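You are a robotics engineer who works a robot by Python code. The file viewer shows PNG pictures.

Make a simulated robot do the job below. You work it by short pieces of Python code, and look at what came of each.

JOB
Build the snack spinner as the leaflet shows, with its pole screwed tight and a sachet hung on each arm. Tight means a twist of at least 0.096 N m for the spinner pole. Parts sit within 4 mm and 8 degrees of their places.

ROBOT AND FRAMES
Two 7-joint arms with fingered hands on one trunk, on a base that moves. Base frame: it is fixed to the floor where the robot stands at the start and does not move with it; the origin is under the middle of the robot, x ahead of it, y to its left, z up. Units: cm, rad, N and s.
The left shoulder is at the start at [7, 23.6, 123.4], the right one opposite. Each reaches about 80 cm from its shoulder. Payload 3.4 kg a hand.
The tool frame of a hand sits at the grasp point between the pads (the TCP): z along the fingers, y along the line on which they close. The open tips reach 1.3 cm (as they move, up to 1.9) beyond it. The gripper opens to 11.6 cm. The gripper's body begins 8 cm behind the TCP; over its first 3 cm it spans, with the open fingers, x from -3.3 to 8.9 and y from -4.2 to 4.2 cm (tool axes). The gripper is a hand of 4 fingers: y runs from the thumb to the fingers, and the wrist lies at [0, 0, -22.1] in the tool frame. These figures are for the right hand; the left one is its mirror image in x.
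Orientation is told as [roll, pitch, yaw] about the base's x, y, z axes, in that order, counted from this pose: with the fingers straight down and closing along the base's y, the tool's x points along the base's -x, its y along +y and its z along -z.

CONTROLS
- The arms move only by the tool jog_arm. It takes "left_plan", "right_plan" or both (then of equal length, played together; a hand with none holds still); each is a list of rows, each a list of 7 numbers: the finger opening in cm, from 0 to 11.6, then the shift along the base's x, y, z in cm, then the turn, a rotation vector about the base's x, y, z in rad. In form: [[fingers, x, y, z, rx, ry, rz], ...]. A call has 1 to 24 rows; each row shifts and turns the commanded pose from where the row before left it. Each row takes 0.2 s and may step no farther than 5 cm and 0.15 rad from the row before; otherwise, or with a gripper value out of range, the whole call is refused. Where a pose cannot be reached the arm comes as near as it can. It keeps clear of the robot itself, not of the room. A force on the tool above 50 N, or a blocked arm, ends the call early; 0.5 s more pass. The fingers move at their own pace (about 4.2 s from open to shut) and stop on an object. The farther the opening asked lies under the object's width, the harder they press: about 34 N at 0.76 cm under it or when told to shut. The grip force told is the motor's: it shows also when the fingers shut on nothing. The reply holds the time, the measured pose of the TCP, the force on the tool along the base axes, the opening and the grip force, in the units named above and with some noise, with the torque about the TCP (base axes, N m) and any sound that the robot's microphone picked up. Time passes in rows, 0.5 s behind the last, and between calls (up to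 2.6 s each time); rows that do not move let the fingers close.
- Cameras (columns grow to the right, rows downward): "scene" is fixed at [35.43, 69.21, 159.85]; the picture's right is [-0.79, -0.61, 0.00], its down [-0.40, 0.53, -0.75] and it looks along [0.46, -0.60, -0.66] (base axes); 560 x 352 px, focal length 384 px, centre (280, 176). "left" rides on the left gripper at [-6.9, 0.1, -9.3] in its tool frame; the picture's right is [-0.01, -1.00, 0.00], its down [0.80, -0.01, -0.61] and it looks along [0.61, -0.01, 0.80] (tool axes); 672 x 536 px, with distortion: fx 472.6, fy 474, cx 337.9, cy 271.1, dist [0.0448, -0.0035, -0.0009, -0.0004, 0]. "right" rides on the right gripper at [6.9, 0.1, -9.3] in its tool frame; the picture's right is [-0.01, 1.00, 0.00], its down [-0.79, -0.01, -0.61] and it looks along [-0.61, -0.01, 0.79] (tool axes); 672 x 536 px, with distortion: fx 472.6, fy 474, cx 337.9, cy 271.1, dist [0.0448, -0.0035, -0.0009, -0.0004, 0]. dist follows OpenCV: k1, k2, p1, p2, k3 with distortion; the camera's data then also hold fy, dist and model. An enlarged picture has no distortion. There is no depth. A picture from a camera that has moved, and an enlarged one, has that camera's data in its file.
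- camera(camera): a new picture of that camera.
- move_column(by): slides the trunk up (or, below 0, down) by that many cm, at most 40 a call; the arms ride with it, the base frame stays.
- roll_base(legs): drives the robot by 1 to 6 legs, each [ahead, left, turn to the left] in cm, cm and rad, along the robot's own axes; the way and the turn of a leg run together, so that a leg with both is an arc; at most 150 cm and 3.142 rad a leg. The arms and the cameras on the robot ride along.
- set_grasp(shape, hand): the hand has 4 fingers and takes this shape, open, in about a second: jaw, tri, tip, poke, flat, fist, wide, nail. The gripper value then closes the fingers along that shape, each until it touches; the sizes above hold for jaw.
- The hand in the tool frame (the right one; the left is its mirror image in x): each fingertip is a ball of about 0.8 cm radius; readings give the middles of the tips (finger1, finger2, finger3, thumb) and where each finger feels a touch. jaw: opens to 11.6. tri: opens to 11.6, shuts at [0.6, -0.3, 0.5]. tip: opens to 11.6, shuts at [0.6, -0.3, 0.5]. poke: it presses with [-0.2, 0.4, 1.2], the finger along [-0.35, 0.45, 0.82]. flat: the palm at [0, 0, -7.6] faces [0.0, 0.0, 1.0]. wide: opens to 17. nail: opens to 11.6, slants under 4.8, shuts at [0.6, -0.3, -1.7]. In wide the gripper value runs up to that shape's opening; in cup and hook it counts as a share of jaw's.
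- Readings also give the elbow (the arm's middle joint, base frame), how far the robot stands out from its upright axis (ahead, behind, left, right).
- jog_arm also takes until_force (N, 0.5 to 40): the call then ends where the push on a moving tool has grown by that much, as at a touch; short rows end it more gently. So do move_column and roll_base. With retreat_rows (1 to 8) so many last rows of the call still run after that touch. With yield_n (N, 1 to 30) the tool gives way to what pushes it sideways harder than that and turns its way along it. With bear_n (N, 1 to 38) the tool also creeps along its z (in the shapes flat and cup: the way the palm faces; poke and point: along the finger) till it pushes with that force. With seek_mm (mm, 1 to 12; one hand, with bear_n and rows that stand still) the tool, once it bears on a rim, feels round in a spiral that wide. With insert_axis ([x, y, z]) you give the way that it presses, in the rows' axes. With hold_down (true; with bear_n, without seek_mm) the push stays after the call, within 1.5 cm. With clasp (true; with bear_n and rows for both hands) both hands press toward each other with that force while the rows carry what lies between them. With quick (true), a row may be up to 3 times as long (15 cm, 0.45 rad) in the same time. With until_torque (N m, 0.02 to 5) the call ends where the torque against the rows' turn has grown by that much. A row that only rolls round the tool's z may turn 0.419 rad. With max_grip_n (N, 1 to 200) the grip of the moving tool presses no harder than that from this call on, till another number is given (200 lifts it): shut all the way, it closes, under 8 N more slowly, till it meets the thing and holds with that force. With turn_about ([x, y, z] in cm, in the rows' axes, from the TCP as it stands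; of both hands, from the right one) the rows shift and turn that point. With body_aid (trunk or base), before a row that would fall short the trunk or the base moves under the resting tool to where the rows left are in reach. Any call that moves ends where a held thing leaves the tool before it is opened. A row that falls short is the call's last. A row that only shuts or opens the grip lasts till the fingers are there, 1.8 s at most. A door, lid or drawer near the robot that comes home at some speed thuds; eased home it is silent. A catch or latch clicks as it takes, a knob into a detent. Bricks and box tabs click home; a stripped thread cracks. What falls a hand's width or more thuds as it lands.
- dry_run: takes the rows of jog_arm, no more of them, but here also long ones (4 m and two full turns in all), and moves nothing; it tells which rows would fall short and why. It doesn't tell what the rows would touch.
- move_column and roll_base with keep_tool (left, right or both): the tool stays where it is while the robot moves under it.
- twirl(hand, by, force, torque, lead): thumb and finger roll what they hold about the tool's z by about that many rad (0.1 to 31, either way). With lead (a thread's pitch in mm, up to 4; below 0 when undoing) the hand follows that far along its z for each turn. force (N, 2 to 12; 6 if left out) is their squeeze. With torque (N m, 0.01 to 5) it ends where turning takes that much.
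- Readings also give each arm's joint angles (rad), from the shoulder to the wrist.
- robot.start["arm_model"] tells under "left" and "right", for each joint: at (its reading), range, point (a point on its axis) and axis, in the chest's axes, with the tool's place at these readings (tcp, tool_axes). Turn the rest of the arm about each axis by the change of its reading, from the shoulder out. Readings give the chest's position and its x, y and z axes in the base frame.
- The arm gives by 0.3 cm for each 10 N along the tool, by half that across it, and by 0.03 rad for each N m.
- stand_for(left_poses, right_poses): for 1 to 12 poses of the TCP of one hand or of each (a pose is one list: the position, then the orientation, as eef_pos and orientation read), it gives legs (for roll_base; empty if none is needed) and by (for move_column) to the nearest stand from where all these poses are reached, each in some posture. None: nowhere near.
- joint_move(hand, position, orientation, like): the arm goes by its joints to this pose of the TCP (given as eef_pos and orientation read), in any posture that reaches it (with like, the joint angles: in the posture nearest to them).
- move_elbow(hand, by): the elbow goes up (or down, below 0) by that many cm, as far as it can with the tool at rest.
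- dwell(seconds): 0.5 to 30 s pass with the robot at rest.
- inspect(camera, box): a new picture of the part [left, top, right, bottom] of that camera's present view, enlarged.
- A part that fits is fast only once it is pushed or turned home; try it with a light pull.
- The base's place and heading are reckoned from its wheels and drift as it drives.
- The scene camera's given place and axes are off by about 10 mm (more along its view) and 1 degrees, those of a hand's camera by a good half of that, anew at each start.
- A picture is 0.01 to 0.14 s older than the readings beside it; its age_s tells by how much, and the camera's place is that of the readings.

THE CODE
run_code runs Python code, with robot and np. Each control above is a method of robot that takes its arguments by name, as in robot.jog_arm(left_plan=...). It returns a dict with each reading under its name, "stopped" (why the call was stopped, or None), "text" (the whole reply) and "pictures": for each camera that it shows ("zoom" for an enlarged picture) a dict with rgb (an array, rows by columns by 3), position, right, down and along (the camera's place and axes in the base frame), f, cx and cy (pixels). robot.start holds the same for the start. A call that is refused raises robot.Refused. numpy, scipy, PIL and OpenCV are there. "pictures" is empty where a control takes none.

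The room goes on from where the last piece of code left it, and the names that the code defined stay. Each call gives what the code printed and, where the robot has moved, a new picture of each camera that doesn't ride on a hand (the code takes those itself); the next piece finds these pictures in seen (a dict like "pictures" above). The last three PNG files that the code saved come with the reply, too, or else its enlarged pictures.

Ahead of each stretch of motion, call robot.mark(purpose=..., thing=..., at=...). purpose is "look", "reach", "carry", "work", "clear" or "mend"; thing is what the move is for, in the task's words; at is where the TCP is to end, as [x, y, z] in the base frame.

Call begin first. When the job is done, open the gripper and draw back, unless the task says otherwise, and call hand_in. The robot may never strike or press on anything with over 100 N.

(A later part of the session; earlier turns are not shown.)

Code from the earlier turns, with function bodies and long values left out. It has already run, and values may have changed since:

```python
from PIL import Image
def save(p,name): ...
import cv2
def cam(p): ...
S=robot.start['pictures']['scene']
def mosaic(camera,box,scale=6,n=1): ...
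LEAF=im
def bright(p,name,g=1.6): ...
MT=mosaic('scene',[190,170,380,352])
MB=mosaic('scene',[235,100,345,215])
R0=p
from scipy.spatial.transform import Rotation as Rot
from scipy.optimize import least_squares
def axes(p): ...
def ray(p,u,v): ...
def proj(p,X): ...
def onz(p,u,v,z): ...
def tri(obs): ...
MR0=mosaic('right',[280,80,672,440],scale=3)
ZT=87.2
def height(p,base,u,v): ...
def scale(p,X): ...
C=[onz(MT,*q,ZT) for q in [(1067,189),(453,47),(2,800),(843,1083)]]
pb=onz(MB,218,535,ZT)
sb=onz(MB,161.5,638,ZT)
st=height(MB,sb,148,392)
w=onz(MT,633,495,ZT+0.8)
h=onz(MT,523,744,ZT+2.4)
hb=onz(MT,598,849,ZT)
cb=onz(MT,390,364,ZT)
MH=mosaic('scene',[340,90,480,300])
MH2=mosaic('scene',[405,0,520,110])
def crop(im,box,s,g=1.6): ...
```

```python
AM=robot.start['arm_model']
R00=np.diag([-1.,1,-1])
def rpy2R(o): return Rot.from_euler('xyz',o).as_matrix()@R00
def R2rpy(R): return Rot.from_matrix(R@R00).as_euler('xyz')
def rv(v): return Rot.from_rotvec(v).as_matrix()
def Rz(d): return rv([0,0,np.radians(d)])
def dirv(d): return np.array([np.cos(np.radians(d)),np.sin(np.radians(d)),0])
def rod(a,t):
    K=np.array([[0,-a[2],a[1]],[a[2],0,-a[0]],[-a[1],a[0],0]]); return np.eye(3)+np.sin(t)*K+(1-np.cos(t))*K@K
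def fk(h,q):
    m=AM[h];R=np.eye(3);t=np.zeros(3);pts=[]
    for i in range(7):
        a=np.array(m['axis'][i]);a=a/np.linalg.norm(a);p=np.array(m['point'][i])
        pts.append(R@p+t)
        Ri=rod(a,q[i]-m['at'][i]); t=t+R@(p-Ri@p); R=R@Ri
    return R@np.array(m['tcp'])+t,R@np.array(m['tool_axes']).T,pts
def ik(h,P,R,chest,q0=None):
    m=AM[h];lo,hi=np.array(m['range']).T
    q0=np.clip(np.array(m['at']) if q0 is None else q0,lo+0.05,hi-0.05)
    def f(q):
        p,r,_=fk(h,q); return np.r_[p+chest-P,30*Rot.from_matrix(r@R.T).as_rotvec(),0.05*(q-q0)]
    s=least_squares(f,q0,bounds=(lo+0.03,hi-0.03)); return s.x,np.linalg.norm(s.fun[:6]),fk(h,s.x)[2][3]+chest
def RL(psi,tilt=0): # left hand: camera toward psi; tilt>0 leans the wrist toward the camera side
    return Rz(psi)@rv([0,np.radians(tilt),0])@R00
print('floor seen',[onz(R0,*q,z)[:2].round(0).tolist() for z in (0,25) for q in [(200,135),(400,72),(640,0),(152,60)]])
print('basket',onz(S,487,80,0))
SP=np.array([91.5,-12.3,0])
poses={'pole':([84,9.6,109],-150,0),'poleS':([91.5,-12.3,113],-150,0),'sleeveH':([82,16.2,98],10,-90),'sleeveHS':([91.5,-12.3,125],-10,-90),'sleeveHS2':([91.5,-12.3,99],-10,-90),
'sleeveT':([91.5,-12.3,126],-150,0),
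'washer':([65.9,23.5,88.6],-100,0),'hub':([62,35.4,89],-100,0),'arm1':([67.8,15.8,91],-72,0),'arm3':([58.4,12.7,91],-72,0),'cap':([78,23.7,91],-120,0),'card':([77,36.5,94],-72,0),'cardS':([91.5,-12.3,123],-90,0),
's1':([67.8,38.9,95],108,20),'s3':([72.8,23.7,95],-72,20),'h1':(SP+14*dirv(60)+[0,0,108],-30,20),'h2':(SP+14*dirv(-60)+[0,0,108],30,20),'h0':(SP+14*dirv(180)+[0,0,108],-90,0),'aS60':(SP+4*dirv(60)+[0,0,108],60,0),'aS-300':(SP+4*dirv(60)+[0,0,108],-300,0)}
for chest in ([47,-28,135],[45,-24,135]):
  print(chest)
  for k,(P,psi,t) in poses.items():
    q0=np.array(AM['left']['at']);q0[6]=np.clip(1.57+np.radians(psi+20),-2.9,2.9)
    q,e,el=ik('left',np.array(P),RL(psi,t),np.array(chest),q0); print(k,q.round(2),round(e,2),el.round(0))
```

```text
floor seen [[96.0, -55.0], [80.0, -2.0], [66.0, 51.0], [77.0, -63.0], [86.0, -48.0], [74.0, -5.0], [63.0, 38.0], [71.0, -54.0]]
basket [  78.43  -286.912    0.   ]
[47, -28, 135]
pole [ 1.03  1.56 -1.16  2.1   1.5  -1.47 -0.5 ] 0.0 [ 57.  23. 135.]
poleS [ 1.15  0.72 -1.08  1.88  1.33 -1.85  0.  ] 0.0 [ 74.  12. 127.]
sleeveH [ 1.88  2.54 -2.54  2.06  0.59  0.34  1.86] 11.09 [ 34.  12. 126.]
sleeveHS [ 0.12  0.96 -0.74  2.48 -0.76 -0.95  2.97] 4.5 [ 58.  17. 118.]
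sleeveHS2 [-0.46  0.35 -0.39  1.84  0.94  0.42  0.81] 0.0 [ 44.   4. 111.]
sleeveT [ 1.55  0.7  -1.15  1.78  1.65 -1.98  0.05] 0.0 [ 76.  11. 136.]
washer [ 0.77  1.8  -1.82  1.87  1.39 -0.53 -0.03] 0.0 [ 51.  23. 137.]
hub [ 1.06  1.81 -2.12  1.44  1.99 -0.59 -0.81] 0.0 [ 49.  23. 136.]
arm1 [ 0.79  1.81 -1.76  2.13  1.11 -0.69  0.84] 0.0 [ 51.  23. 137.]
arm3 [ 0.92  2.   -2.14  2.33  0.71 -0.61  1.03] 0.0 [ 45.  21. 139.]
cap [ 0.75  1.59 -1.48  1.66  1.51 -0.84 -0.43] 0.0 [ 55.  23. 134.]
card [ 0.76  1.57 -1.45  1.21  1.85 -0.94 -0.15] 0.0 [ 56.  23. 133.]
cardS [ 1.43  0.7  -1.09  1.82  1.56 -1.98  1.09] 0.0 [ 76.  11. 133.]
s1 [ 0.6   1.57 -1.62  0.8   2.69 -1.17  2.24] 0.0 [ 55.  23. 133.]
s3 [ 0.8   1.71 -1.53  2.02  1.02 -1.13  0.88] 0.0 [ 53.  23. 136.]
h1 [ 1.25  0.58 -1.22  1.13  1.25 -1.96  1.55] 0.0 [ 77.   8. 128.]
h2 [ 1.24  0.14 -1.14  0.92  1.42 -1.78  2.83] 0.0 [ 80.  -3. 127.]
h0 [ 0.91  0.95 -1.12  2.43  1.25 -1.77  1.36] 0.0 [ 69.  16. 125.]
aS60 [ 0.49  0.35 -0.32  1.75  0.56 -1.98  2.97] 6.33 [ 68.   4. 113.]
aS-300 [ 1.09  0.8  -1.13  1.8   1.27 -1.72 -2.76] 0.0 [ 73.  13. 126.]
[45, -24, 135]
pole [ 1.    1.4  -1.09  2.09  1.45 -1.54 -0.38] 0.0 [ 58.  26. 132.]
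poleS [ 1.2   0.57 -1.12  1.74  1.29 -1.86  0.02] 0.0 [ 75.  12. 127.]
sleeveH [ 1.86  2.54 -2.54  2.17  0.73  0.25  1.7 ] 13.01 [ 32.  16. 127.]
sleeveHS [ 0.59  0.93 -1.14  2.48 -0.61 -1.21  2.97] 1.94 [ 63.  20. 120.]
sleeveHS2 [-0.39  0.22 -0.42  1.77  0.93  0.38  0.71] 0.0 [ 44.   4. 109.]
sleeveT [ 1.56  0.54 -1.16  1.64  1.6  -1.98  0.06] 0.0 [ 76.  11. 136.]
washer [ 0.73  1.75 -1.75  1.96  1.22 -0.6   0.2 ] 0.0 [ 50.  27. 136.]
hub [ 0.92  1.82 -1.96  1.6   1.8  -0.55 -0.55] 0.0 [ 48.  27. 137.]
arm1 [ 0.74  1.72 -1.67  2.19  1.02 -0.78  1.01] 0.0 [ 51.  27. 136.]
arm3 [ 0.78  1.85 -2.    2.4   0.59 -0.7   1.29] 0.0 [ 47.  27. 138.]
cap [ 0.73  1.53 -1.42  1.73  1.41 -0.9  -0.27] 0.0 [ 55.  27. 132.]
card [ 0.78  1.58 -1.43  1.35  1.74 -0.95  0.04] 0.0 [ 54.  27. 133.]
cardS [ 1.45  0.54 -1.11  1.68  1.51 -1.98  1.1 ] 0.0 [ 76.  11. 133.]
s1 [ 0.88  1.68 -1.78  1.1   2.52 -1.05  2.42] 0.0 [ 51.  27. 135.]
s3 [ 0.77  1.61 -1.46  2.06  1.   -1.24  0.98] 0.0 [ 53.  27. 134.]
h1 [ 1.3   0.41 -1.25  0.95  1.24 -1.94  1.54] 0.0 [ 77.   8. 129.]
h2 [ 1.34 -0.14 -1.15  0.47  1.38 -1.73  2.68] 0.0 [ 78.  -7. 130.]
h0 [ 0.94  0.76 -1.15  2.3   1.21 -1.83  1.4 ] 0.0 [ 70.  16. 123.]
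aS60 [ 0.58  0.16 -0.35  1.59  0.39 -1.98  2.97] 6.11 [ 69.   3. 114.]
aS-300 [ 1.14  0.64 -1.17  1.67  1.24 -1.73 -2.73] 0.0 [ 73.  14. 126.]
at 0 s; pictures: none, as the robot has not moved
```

```python
def show(r,hands=('left',)):
    global LAST
    LAST=r
    print('t',r.get('clock'),'stopped:',r['stopped'])
    for h in hands:
        print(h,'pos',r[h+'_eef_pos'],'rpy',r[h+'_orientation'],'F',r[h+'_contact_force'],'T',r[h+'_wrist_torque'],'w',r[h+'_gripper_width'],'gf',r[h+'_gripper_force'])
        print('  tips',r[h+'_fingertips'],'q',r[h+'_joint angles'],'elbow',r[h+'_elbow'])
    known=set(robot.start.keys())
    for l in r['text'].split('\n'):
        if l.split(':')[0] not in known: print('  >',l)
robot.mark(purpose='reach',thing='spinner pole',at=[84,9.6,110])
r=robot.move_column(by=14); show(r)
r=robot.roll_base(legs=[[46.5,-28,0]]); show(r,('left','right'))
print(r['robot x, y, heading'],r['chest position'],r['chest axes'])
```

```text
t 2.4 stopped: None
left pos [43.99, 26.82, 124.93] rpy [0.001, 0.004, -0.001] F [0.4, 0.2, 0.2] T [0.03, -0.01, -0.02] w 11.59 gf 0.1
  tips [[-1.96, 6.64, 0.47], [1.84, 6.58, 0.52], [1.91, -6.56, 0.44], [-1.92, -6.66, 0.51]] q [1.285, 1.007, -0.909, 1.911, 1.562, -2.012, 2.423] elbow [23.08, 45.38, 134.42]
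t 10.8 stopped: stopped in leg 1: the robot was blocked (the scanner: something stands in an arm's way); the commanded pose is now the measured one
left pos [78.92, 5.36, 124.96] rpy [0.001, 0.004, -0.006] F [-0.4, -0.3, -0.1] T [0.0, -0.01, 0.0] w 11.59 gf 0.0
  tips [[-1.96, 6.64, 0.47], [1.84, 6.58, 0.52], [1.91, -6.56, 0.44], [-1.92, -6.66, 0.51]] q [1.286, 1.005, -0.909, 1.909, 1.56, -2.014, 2.421] elbow [58.06, 24.33, 134.59]
right pos [88.66, -38.86, 130.08] rpy [-0.001, 0.002, -0.008] F [0.6, 0.1, 0.5] T [0.03, 0.03, 0.03] w 11.61 gf 0.1
  tips [[1.9, 6.63, 0.48], [-1.93, 6.56, 0.54], [-1.85, -6.56, 0.52], [1.9, -6.67, 0.48]] q [1.609, 0.506, -1.134, 1.295, -1.67, 2.016, 2.344] elbow [66.45, -55.9, 139.4]
  > the right wrist leant on something, up to 11 N
  > stops so far: 1
  > stopped in leg 1: the robot was blocked (the scanner: something stands in an arm's way); the commanded pose is now the measured one
[34.27, -21.42, -0.003] [35.05, -21.12, 137.31] [[1.0, -0.006, -0.0035], [0.006, 1.0, -0.0003], [0.0035, 0.0003, 1.0]]
at 11 s; pictures: scene
```

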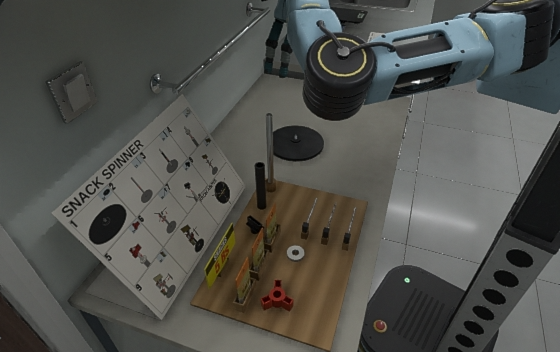

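```python
U=dirv(18);V=dirv(108)
def uvz(X): X=np.array(X,float); return np.array([X@U,X@V,X[2]])
def onu(p,a,b,u):
    o,d=ray(p,a,b); return o+d*(u-o@U)/(d@U)
for q in [(0,72),(57,0)]:
    print([uvz(onu(S,*q,u)) for u in (76,78,80,112)])
M1=mosaic('scene',[0,0,280,176],scale=4); bright(M1,'a.png',2.2)
L1=robot.camera(camera='left')['pictures']['left']; bright(L1,'b.png',1.3)
R1=robot.camera(camera='right')['pictures']['right']; bright(R1,'c.png',1.5)
print(r['text'])
```

```text
[array([ 76.   ,  41.571, 150.244]), array([ 78.   ,  40.299, 149.325]), array([ 80.   ,  39.027, 148.407]), array([112.   ,  18.675, 133.71 ])]
[array([ 76.   ,  36.23 , 152.464]), array([ 78.   ,  34.448, 151.758]), array([ 80.   ,  32.665, 151.052]), array([112.   ,   4.142, 139.752])]
clock: 10.8
left_eef_pos: [78.92, 5.36, 124.96]
left_orientation: [0.001, 0.004, -0.006]
left_contact_force: [-0.4, -0.3, -0.1]
left_wrist_torque: [0.0, -0.01, 0.0]
left_gripper_width: 11.59
left_gripper_force: 0.0
left_shape: jaw
left_fingertips: [[-1.96, 6.64, 0.47], [1.84, 6.58, 0.52], [1.91, -6.56, 0.44], [-1.92, -6.66, 0.51]]
left_joint angles: [1.286, 1.005, -0.909, 1.909, 1.56, -2.014, 2.421]
left_elbow: [58.06, 24.33, 134.59]
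right_eef_pos: [88.66, -38.86, 130.08]
right_orientation: [-0.001, 0.002, -0.008]
right_contact_force: [0.6, 0.1, 0.5]
right_wrist_torque: [0.03, 0.03, 0.03]
right_gripper_width: 11.61
right_gripper_force: 0.1
right_shape: jaw
right_fingertips: [[1.9, 6.63, 0.48], [-1.93, 6.56, 0.54], [-1.85, -6.56, 0.52], [1.9, -6.67, 0.48]]
right_joint angles: [1.609, 0.506, -1.134, 1.295, -1.67, 2.016, 2.344]
right_elbow: [66.45, -55.9, 139.4]
the right wrist leant on something, up to 11 N
trunk travel left (down, up): [-88.0, 6.0]
robot x, y, heading: [34.27, -21.42, -0.003]
stands out: [59.3, 26.3, 53.1, 42.2]
chest position: [35.05, -21.12, 137.31]
chest axes: [[1.0, -0.006, -0.0035], [0.006, 1.0, -0.0003], [0.0035, 0.0003, 1.0]]
stops so far: 1
stopped in leg 1: the robot was blocked (the scanner: something stands in an arm's way); the commanded pose is now the measured one
at 11 s; pictures: a.png, b.png, c.png
```

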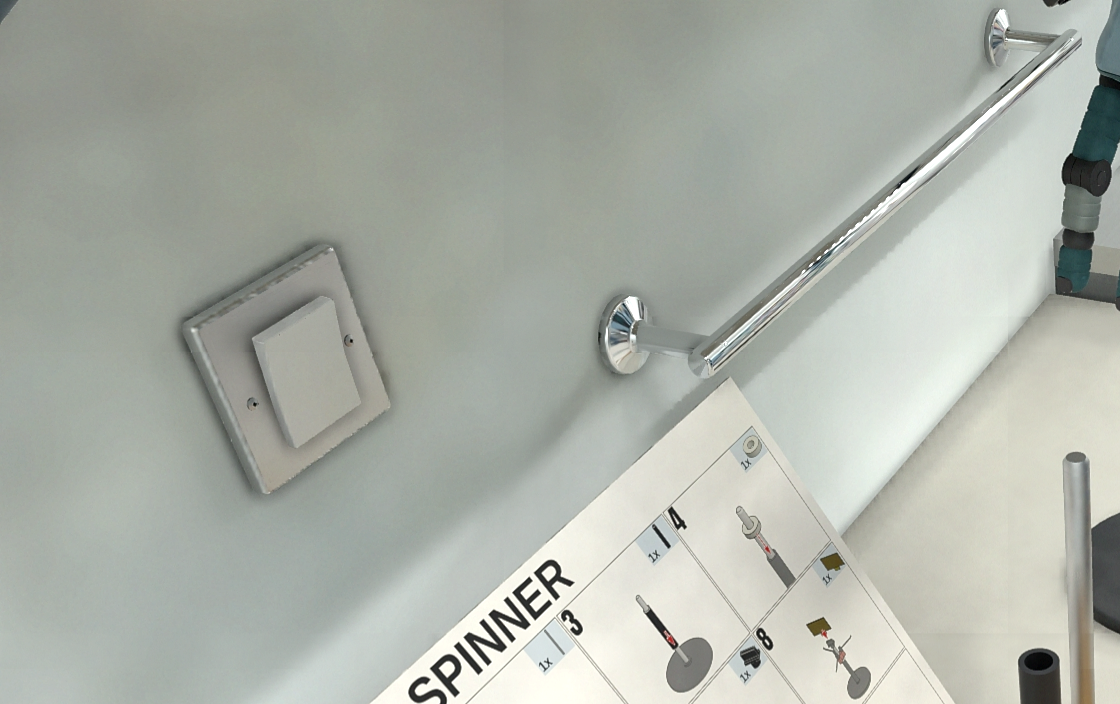

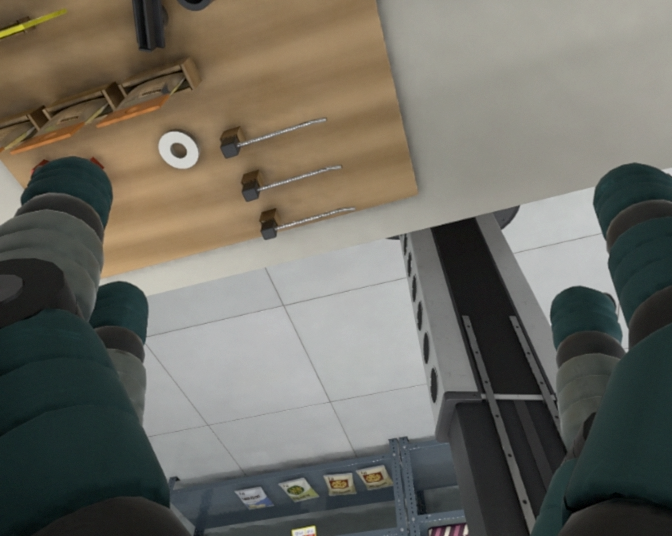

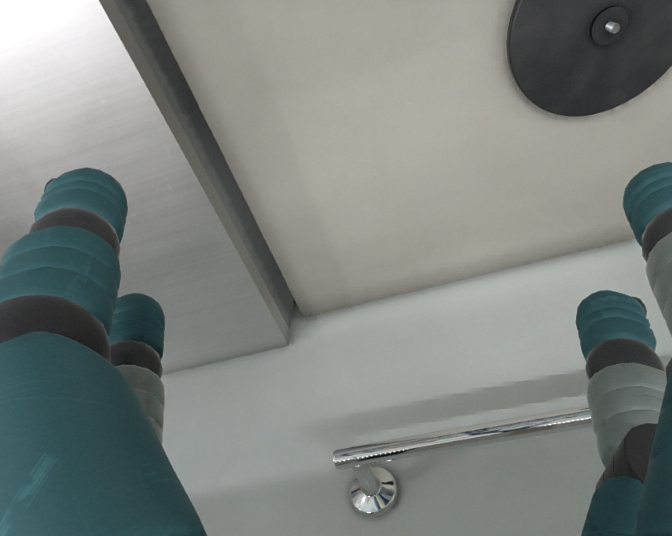

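```python
z=robot.inspect(camera='scene',box=[0,0,46.7,29.3])['pictures']['zoom']; bright(z,'a.png',3); Zc=z
for q in [(0,5.7),(4.2,0)]:
    print([uvz(onu(S,*q,u)) for u in (76,78,80,82,112)])
print(uvz(onz(R1,297,315,86.4)),uvz(onz(R1,630,240,86.4)))
print(uvz([88.66,-38.86,152.2]),uvz([78.92,5.36,147]))
print(uvz(tri([(M1,998,38),(R1,373,490)])[0]))
```

```text
[array([ 76.   ,  39.88 , 153.216]), array([ 78.   ,  38.447, 152.581]), array([ 80.   ,  37.013, 151.947]), array([ 82.   ,  35.579, 151.313]), array([112.   ,  14.075, 141.797])]
[array([ 76.   ,  39.515, 153.397]), array([ 78.   ,  38.046, 152.78 ]), array([ 80.   ,  36.578, 152.163]), array([ 82.   ,  35.109, 151.546]), array([112.  ,  13.08, 142.29])]
[109.866 -83.802  86.4  ] [111.593 -37.115  86.4  ]
[ 72.312 -64.356 152.2  ] [ 76.714 -19.29  147.   ]
[111.853 -74.096 114.211]
at 11 s; pictures: a.png
```

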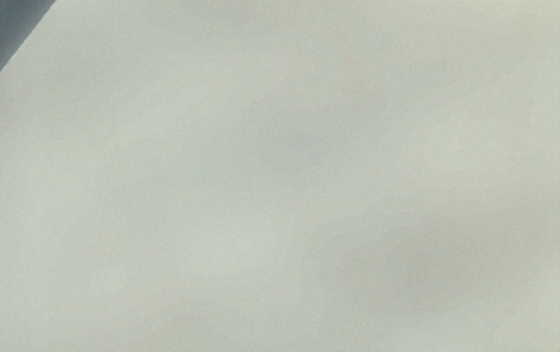

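```python
import time
t0=time.time()
for i in range(5):
    r=robot.camera(camera='left'); p=r['pictures']['left']
    print(r.get('left_eef_pos'),r.get('left_orientation'),p['position'],p['along'].tolist(),p['right'].tolist())
print(time.time()-t0, list(r.keys()))
VIEWS={}
def snap(name,c,scale=3):
    t0=time.time()
    m=mosaic(c,[0,0,672,536] if c!='scene' else [0,0,560,352],scale=scale); m['cam']=c; m['stand']=STAND; m['name']=name; VIEWS[name]=m
    return m
STAND=1
t0=time.time(); snap('L1','left',4); snap('R1','right',4); print(time.time()-t0)
```

```text
None None [ 85.74   5.44 134.27] [-0.6098, -0.0046, -0.7926] [0.004, -1.0, 0.0026]
None None [ 85.74   5.44 134.27] [-0.6098, -0.0046, -0.7926] [0.004, -1.0, 0.0026]
None None [ 85.74   5.44 134.27] [-0.6098, -0.0046, -0.7926] [0.004, -1.0, 0.0026]
None None [ 85.74   5.44 134.27] [-0.6098, -0.0046, -0.7926] [0.004, -1.0, 0.0026]
None None [ 85.74   5.44 134.27] [-0.6098, -0.0046, -0.7926] [0.004, -1.0, 0.0026]
4.887821435928345 ['stopped', 'text', 'taken', 'pictures']
54.313034772872925
at 11 s; pictures: 136_zoom.png, 137_zoom.png, 138_zoom.png
```

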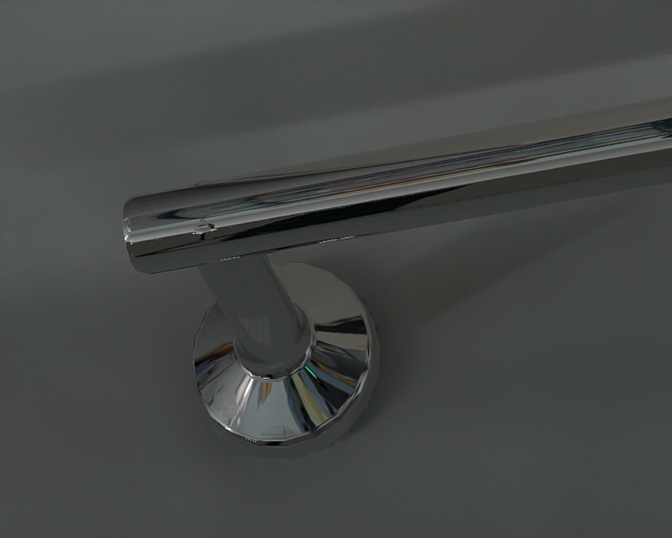

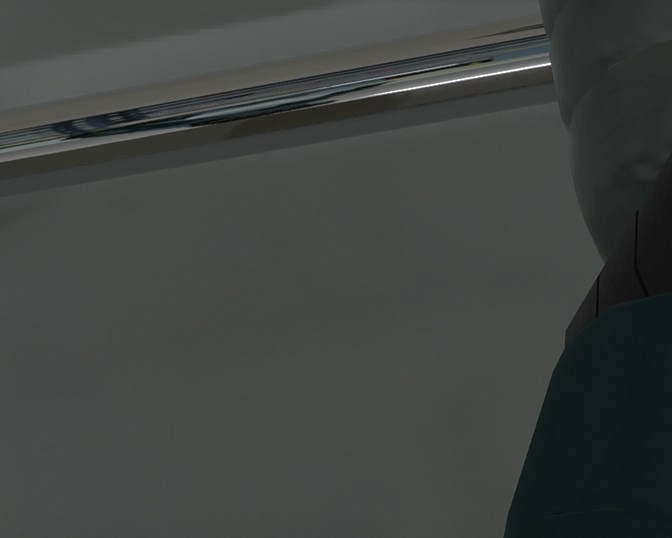

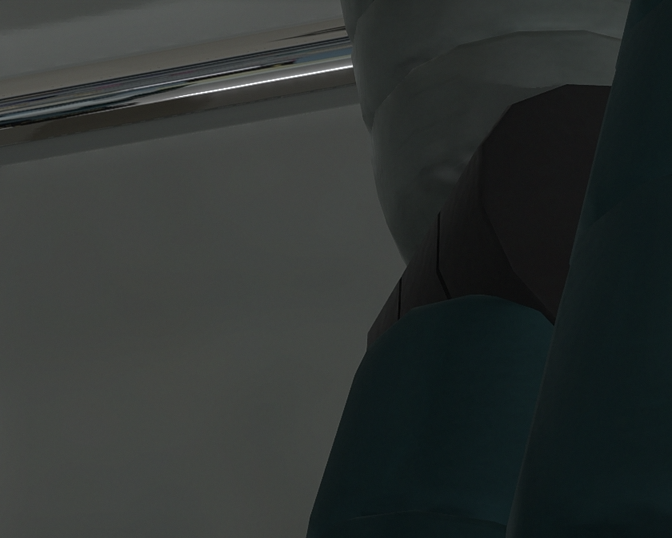

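```python
from scipy.spatial.transform import Slerp
from scipy.ndimage import uniform_filter1d
MOUNT={'left':[],'right':[]}
def rec_mount(h,r,p):
    R=rpy2R(r[h+'_orientation']);P=np.array(r[h+'_eef_pos'])
    MOUNT[h].append((R.T@(p['position']-P),R.T@axes(p)))
def mount(h):
    return np.mean([m[0] for m in MOUNT[h]],0),Rot.from_matrix([m[1] for m in MOUNT[h]]).mean().as_matrix()
rec_mount('right',robot.start,R0);rec_mount('right',LAST,R1);rec_mount('left',LAST,L1)
_seen=set([('left',10.8),('right',10.8)])
PIC={}
def tool_of(h,p):
    t,Rm=mount(h);R=axes(p)@Rm.T; return p['position']-R@t,R
def pose(h):
    p=robot.camera(camera=h)['pictures'][h];PIC[h]=p
    if (h,LAST['clock']) not in _seen: _seen.add((h,LAST['clock']));rec_mount(h,LAST,p)
    return tool_of(h,p)
def rows_for(P0,Rs,wps,g0,g1=None,v=3.5,w=0.135,n=None,blend=0.7):
    Ps=[np.array(P0,float)]+[np.array(a[0],float) for a in wps];Rl=[Rs]+[a[1] for a in wps]
    d=[max(np.linalg.norm(Ps[i+1]-Ps[i])/(wps[i][2] if len(wps[i])>2 else v),Rot.from_matrix(Rl[i+1]@Rl[i].T).magnitude()/w,1e-3) for i in range(len(wps))]
    T=np.r_[0,np.cumsum(d)];dt=0.02
    ts=np.arange(-blend*2,T[-1]+blend*2+dt,dt);tc=np.clip(ts,0,T[-1])
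    P=np.array([np.interp(tc,T,[p[k] for p in Ps]) for k in range(3)]).T
    Q=Slerp(T,Rot.from_matrix(Rl))(tc).as_quat()
    for i in range(1,len(Q)):
        if Q[i]@Q[i-1]<0:Q[i]*=-1
    k=max(1,int(2*blend/dt))|1
    P=uniform_filter1d(P,k,axis=0,mode='nearest');Q=uniform_filter1d(Q,k,axis=0,mode='nearest')
    if n is None:n=int(np.ceil(T[-1]+2*blend))
    tt=np.linspace(-blend,T[-1]+blend,n+1)
    Pn=np.array([np.interp(tt,ts,P[:,k]) for k in range(3)]).T;Rn=Rot.from_quat(np.array([np.interp(tt,ts,Q[:,k]) for k in range(4)]).T)
    Pn[0]=Ps[0];Pn[-1]=Ps[-1]
    g=g0 if g1 is None else g1
    return [[float(g)]+(Pn[i+1]-Pn[i]).tolist()+(Rn[i+1]*Rn[i].inv()).as_rotvec().tolist() for i in range(n)]
def RR(beta,tilt=0): return Rz(beta-180)@rv([0,-np.radians(tilt),0])@R00
PL,RLc=pose('left');PR,RRc=pose('right')
rr=rows_for(PR,RRc,[([84,-36,121],RR(195,5)),([70.3,-20,108],RR(235,15))],11.6)
rl=rows_for(PL,RLc,[([76,10,120],RL(-50))],11.6,n=len(rr))
print(len(rr)); print(robot.dry_run(left_plan=rl,right_plan=rr)['text'])
```

```text
12
every row is in reach
left fingertips at the last pose, as now bent (base frame): [[81.9, 12.8, 119.7], [79.5, 15.7, 119.7], [69.4, 7.2, 119.7], [71.8, 4.3, 119.7]]
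right fingertips at the last pose, as now bent (base frame): [[63.6, -17.6, 107.1], [65.7, -14.6, 108.1], [76.6, -22.2, 108.1], [74.5, -25.2, 107.1]]
at 11 s; pictures: scene
```

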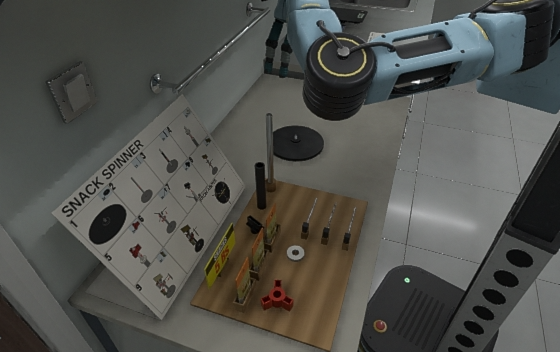

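```python
robot.mark(purpose='reach',thing='spinner pole',at=[88,3,120])
r=robot.jog_arm(left_plan=rl,right_plan=rr); show(r,('left','right'))
print(pose('left')[0],pose('right')[0])
if r['stopped'] is None:
    snap('L2','left',3);snap('R2','right',3)
    r=robot.roll_base(legs=[[12,-7,0]]); show(r,('left','right')); STAND=2
    print(r['robot x, y, heading'],r['chest position'],r['chest axes'])
    print(pose('left')[0],pose('right')[0])
    bright(PIC['left'],'a.png',1.3);bright(PIC['right'],'b.png',1.5)
```

```text
t 14.5 stopped: None
left pos [75.58, 10.11, 120.31] rpy [-0.007, -0.006, -0.871] F [1.3, 0.8, -0.1] T [-0.01, 0.01, 0.01] w 11.59 gf 0.0
  tips [[-1.96, 6.64, 0.47], [1.84, 6.58, 0.52], [1.91, -6.56, 0.44], [-1.92, -6.66, 0.51]] q [1.25, 1.293, -1.047, 2.051, 1.595, -1.794, 1.442] elbow [51.59, 28.06, 135.63]
right pos [70.06, -20.01, 108.03] rpy [-0.001, -0.262, 0.964] F [-0.2, 0.3, 0.2] T [0.03, 0.02, 0.0] w 11.61 gf 0.0
  tips [[1.9, 6.63, 0.48], [-1.93, 6.56, 0.54], [-1.85, -6.56, 0.52], [1.9, -6.67, 0.48]] q [1.292, 0.49, -1.59, 2.133, -2.028, 1.37, 2.26] elbow [66.05, -55.4, 130.46]
  > left joints allow a turn about the tool's z of: [4.363, -1.571]
  > right joints allow a turn about the tool's z of: [1.396, -5.411]
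  > stops so far: 1
[ 75.664  10.005 120.249] [ 70.119 -20.003 107.996]
t 16.7 stopped: None
left pos [87.62, 3.11, 120.35] rpy [-0.007, -0.006, -0.871] F [-0.6, 0.0, -0.1] T [0.01, 0.01, 0.02] w 11.59 gf 0.2
  tips [[-1.96, 6.64, 0.47], [1.84, 6.58, 0.52], [1.91, -6.56, 0.44], [-1.92, -6.66, 0.51]] q [1.25, 1.293, -1.047, 2.053, 1.597, -1.796, 1.443] elbow [63.46, 20.81, 135.23]
right pos [82.02, -26.81, 108.06] rpy [-0.001, -0.262, 0.966] F [-0.3, 0.1, -0.2] T [-0.01, -0.03, 0.0] w 11.61 gf 0.0
  tips [[1.9, 6.63, 0.48], [-1.93, 6.56, 0.54], [-1.85, -6.56, 0.52], [1.9, -6.67, 0.48]] q [1.292, 0.49, -1.59, 2.133, -2.028, 1.37, 2.26] elbow [77.79, -62.22, 130.18]
  > stops so far: 1
[46.75, -27.97, -0.005] [46.78, -28.0, 137.39] [[1.0, -0.0054, -0.0014], [0.0054, 1.0, -0.0015], [0.0014, 0.0015, 1.0]]
[ 87.55    3.201 120.326] [ 82.027 -26.915 108.128]
at 17 s; pictures: scene, a.png, b.png
```

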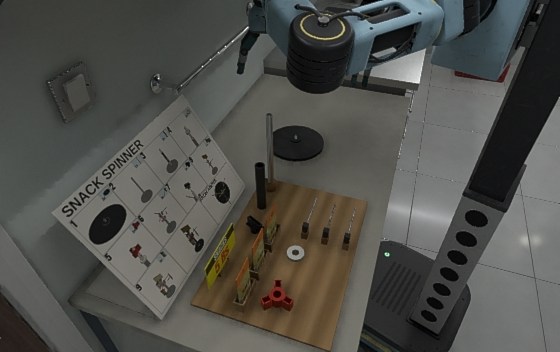

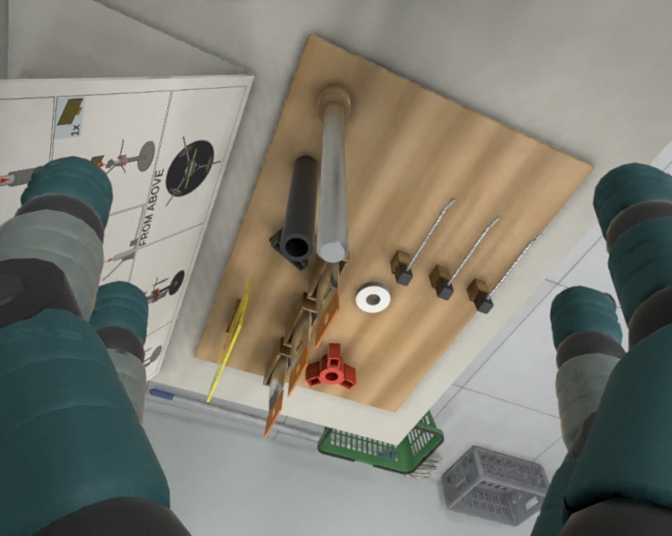

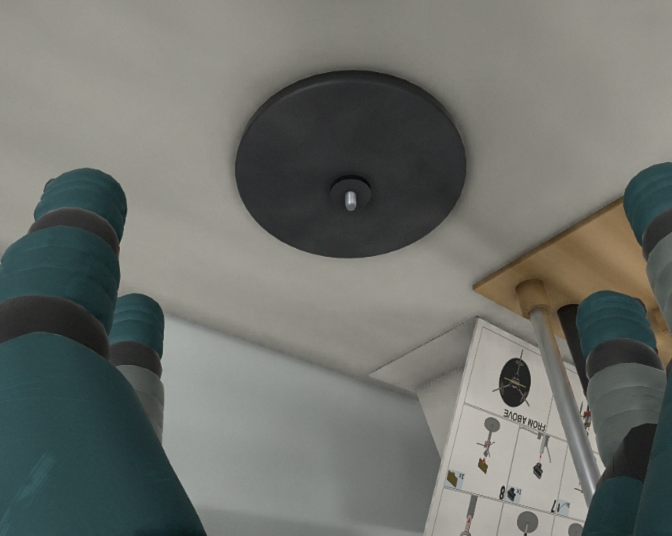

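```python
snap('L3','left',4);snap('R3','right',4)
robot.mark(purpose='reach',thing='spinner pole',at=[84,9.6,110])
r=robot.set_grasp(shape='tip',hand='left'); show(r)
print(pose('left')[0]); bright(PIC['left'],'c.png',1.3)
def sub(p,box,s=1):
    l,t,r_,b=[int(round(x)) for x in box]
    M=np.array([[s,0,-l*s],[0,s,-t*s]],float)
    d=cam(p); d['rgb']=cv2.warpAffine(p['rgb'],M,(int((r_-l)*s),int((b-t)*s)),flags=cv2.INTER_CUBIC)
    d['f']=p['f']*s;d['fy']=p.get('fy',p['f'])*s;d['cx']=(p['cx']-l)*s;d['cy']=(p['cy']-t)*s; return d
A=sub(VIEWS['L3'],[750,560,2250,1800]); bright(A,'a.png',1.3)
B=sub(VIEWS['L2'],[0,0,2016,1608],0.75); bright(B,'b.png',1.3)
```

```text
t 17.6 stopped: None
left pos [87.73, 3.12, 120.21] rpy [-0.007, -0.004, -0.871] F [-0.5, -1.0, -0.3] T [0.0, 0.01, 0.03] w 11.59 gf 0.1
  tips [[-1.96, 6.64, 0.47], [1.84, 6.58, 0.52], [1.91, -6.56, 0.44], [-1.92, -6.66, 0.51]] q [1.25, 1.293, -1.047, 2.053, 1.595, -1.796, 1.443] elbow [63.46, 20.81, 135.23]
  > stops so far: 1
[ 87.687   3.093 120.263]
at 18 s; pictures: scene, c.png, a.png, b.png
```

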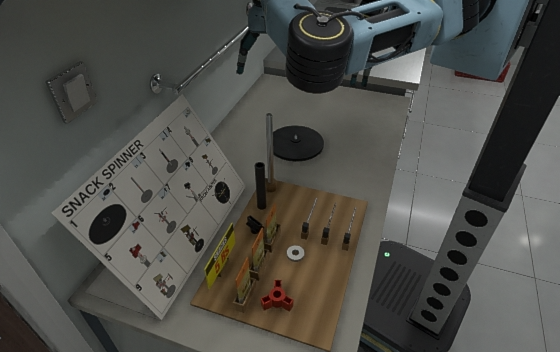

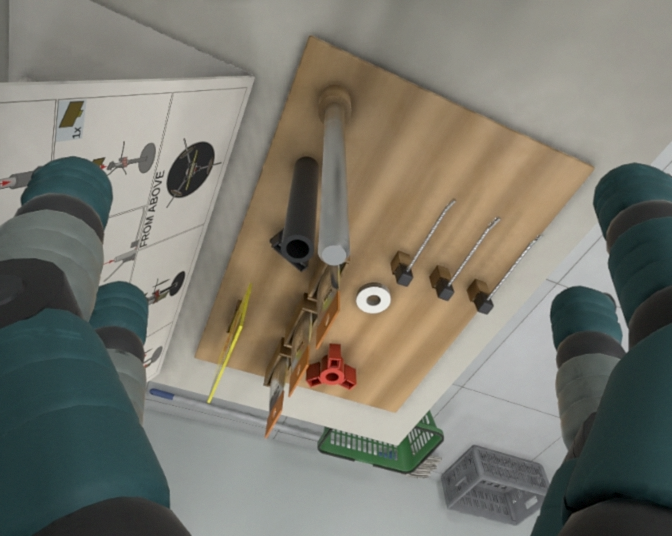

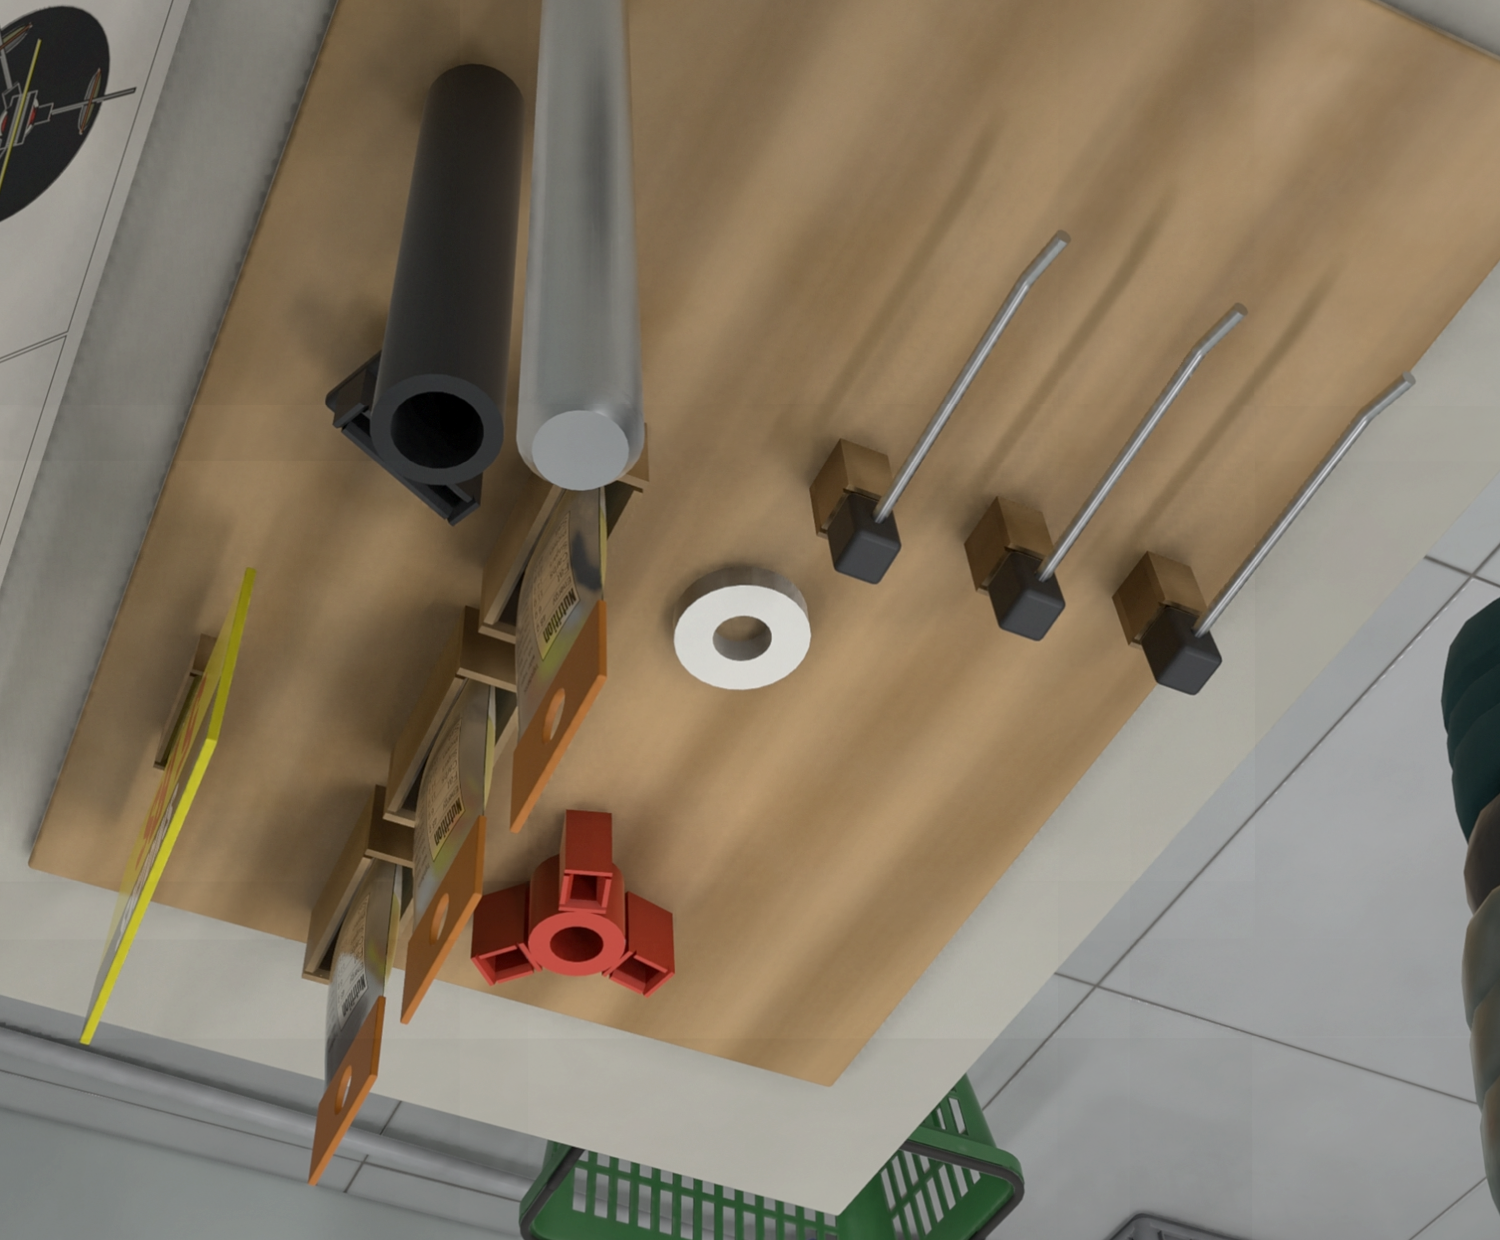

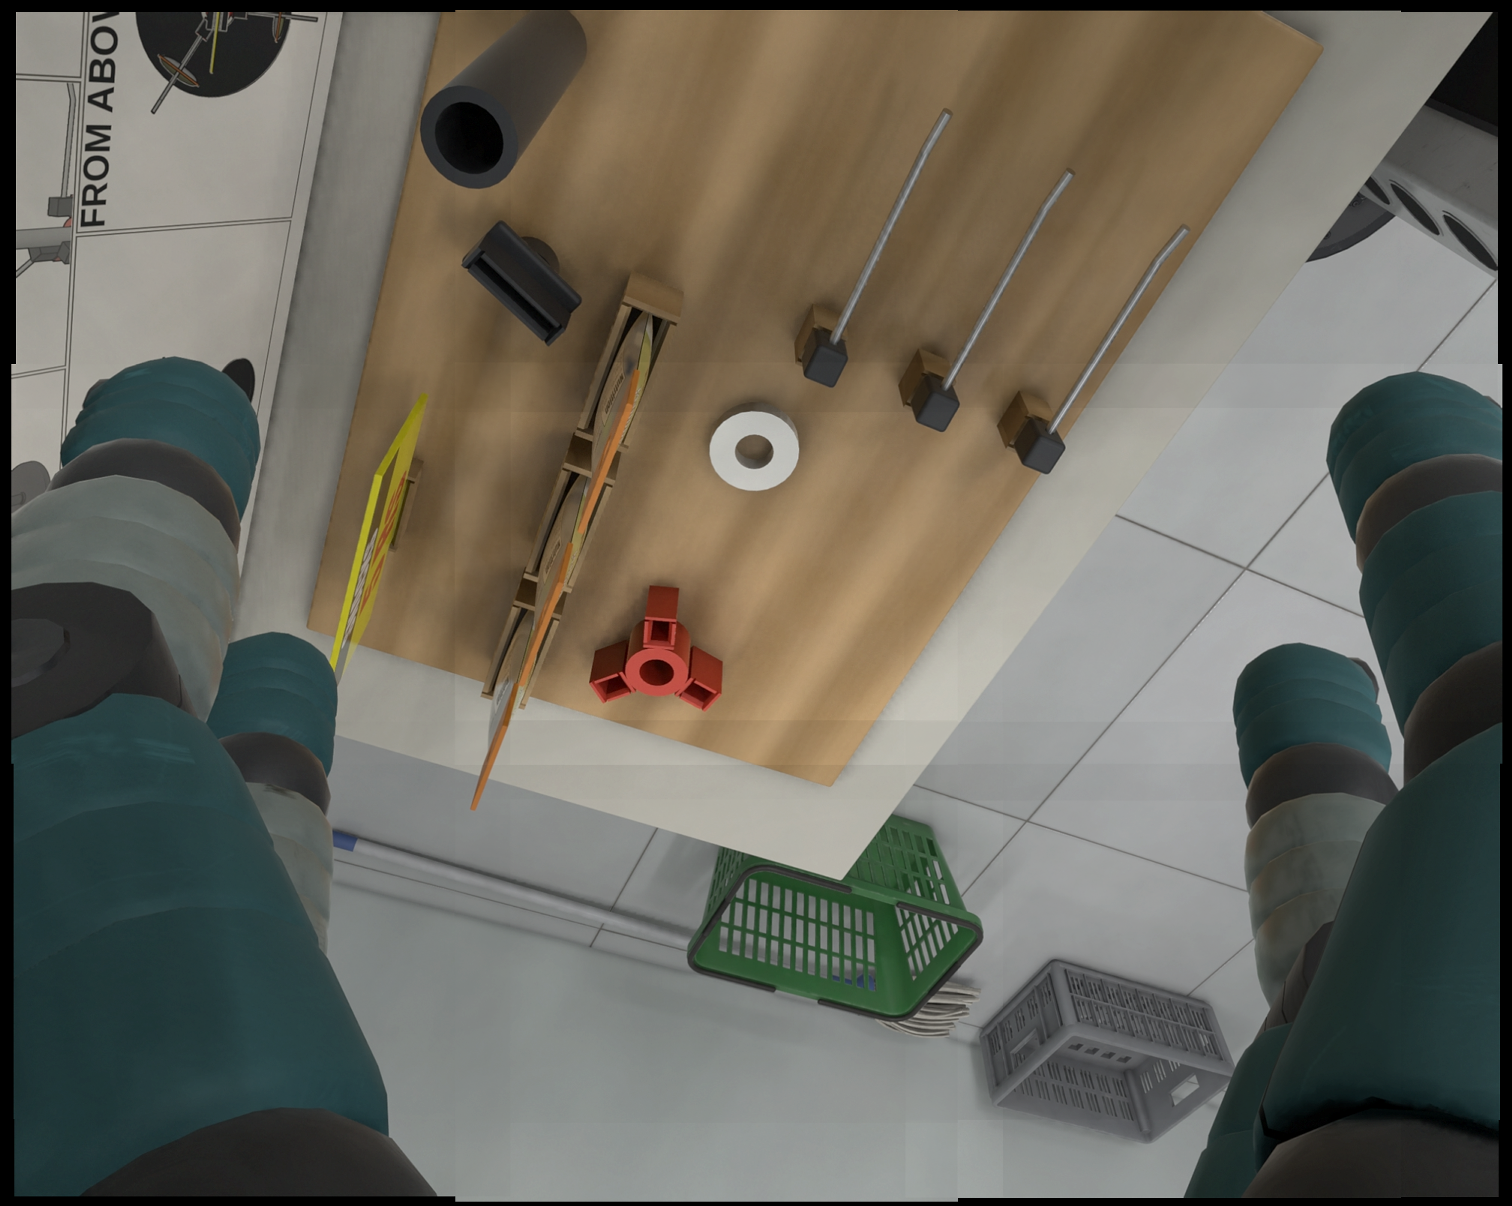

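```python
snap('L4','left',4);pose('right');snap('R4','right',4)
C1=sub(VIEWS['R4'],[900,250,2688,2144],0.75); bright(C1,'a.png',1.5)
C2=sub(VIEWS['L4'],[0,0,2500,1800],0.625); bright(C2,'b.png',1.3)
C3=sub(VIEWS['L1'],[0,0,1800,1150],0.8); bright(C3,'c.png',1.3)
```

```text
at 18 s; pictures: a.png, b.png, c.png
```

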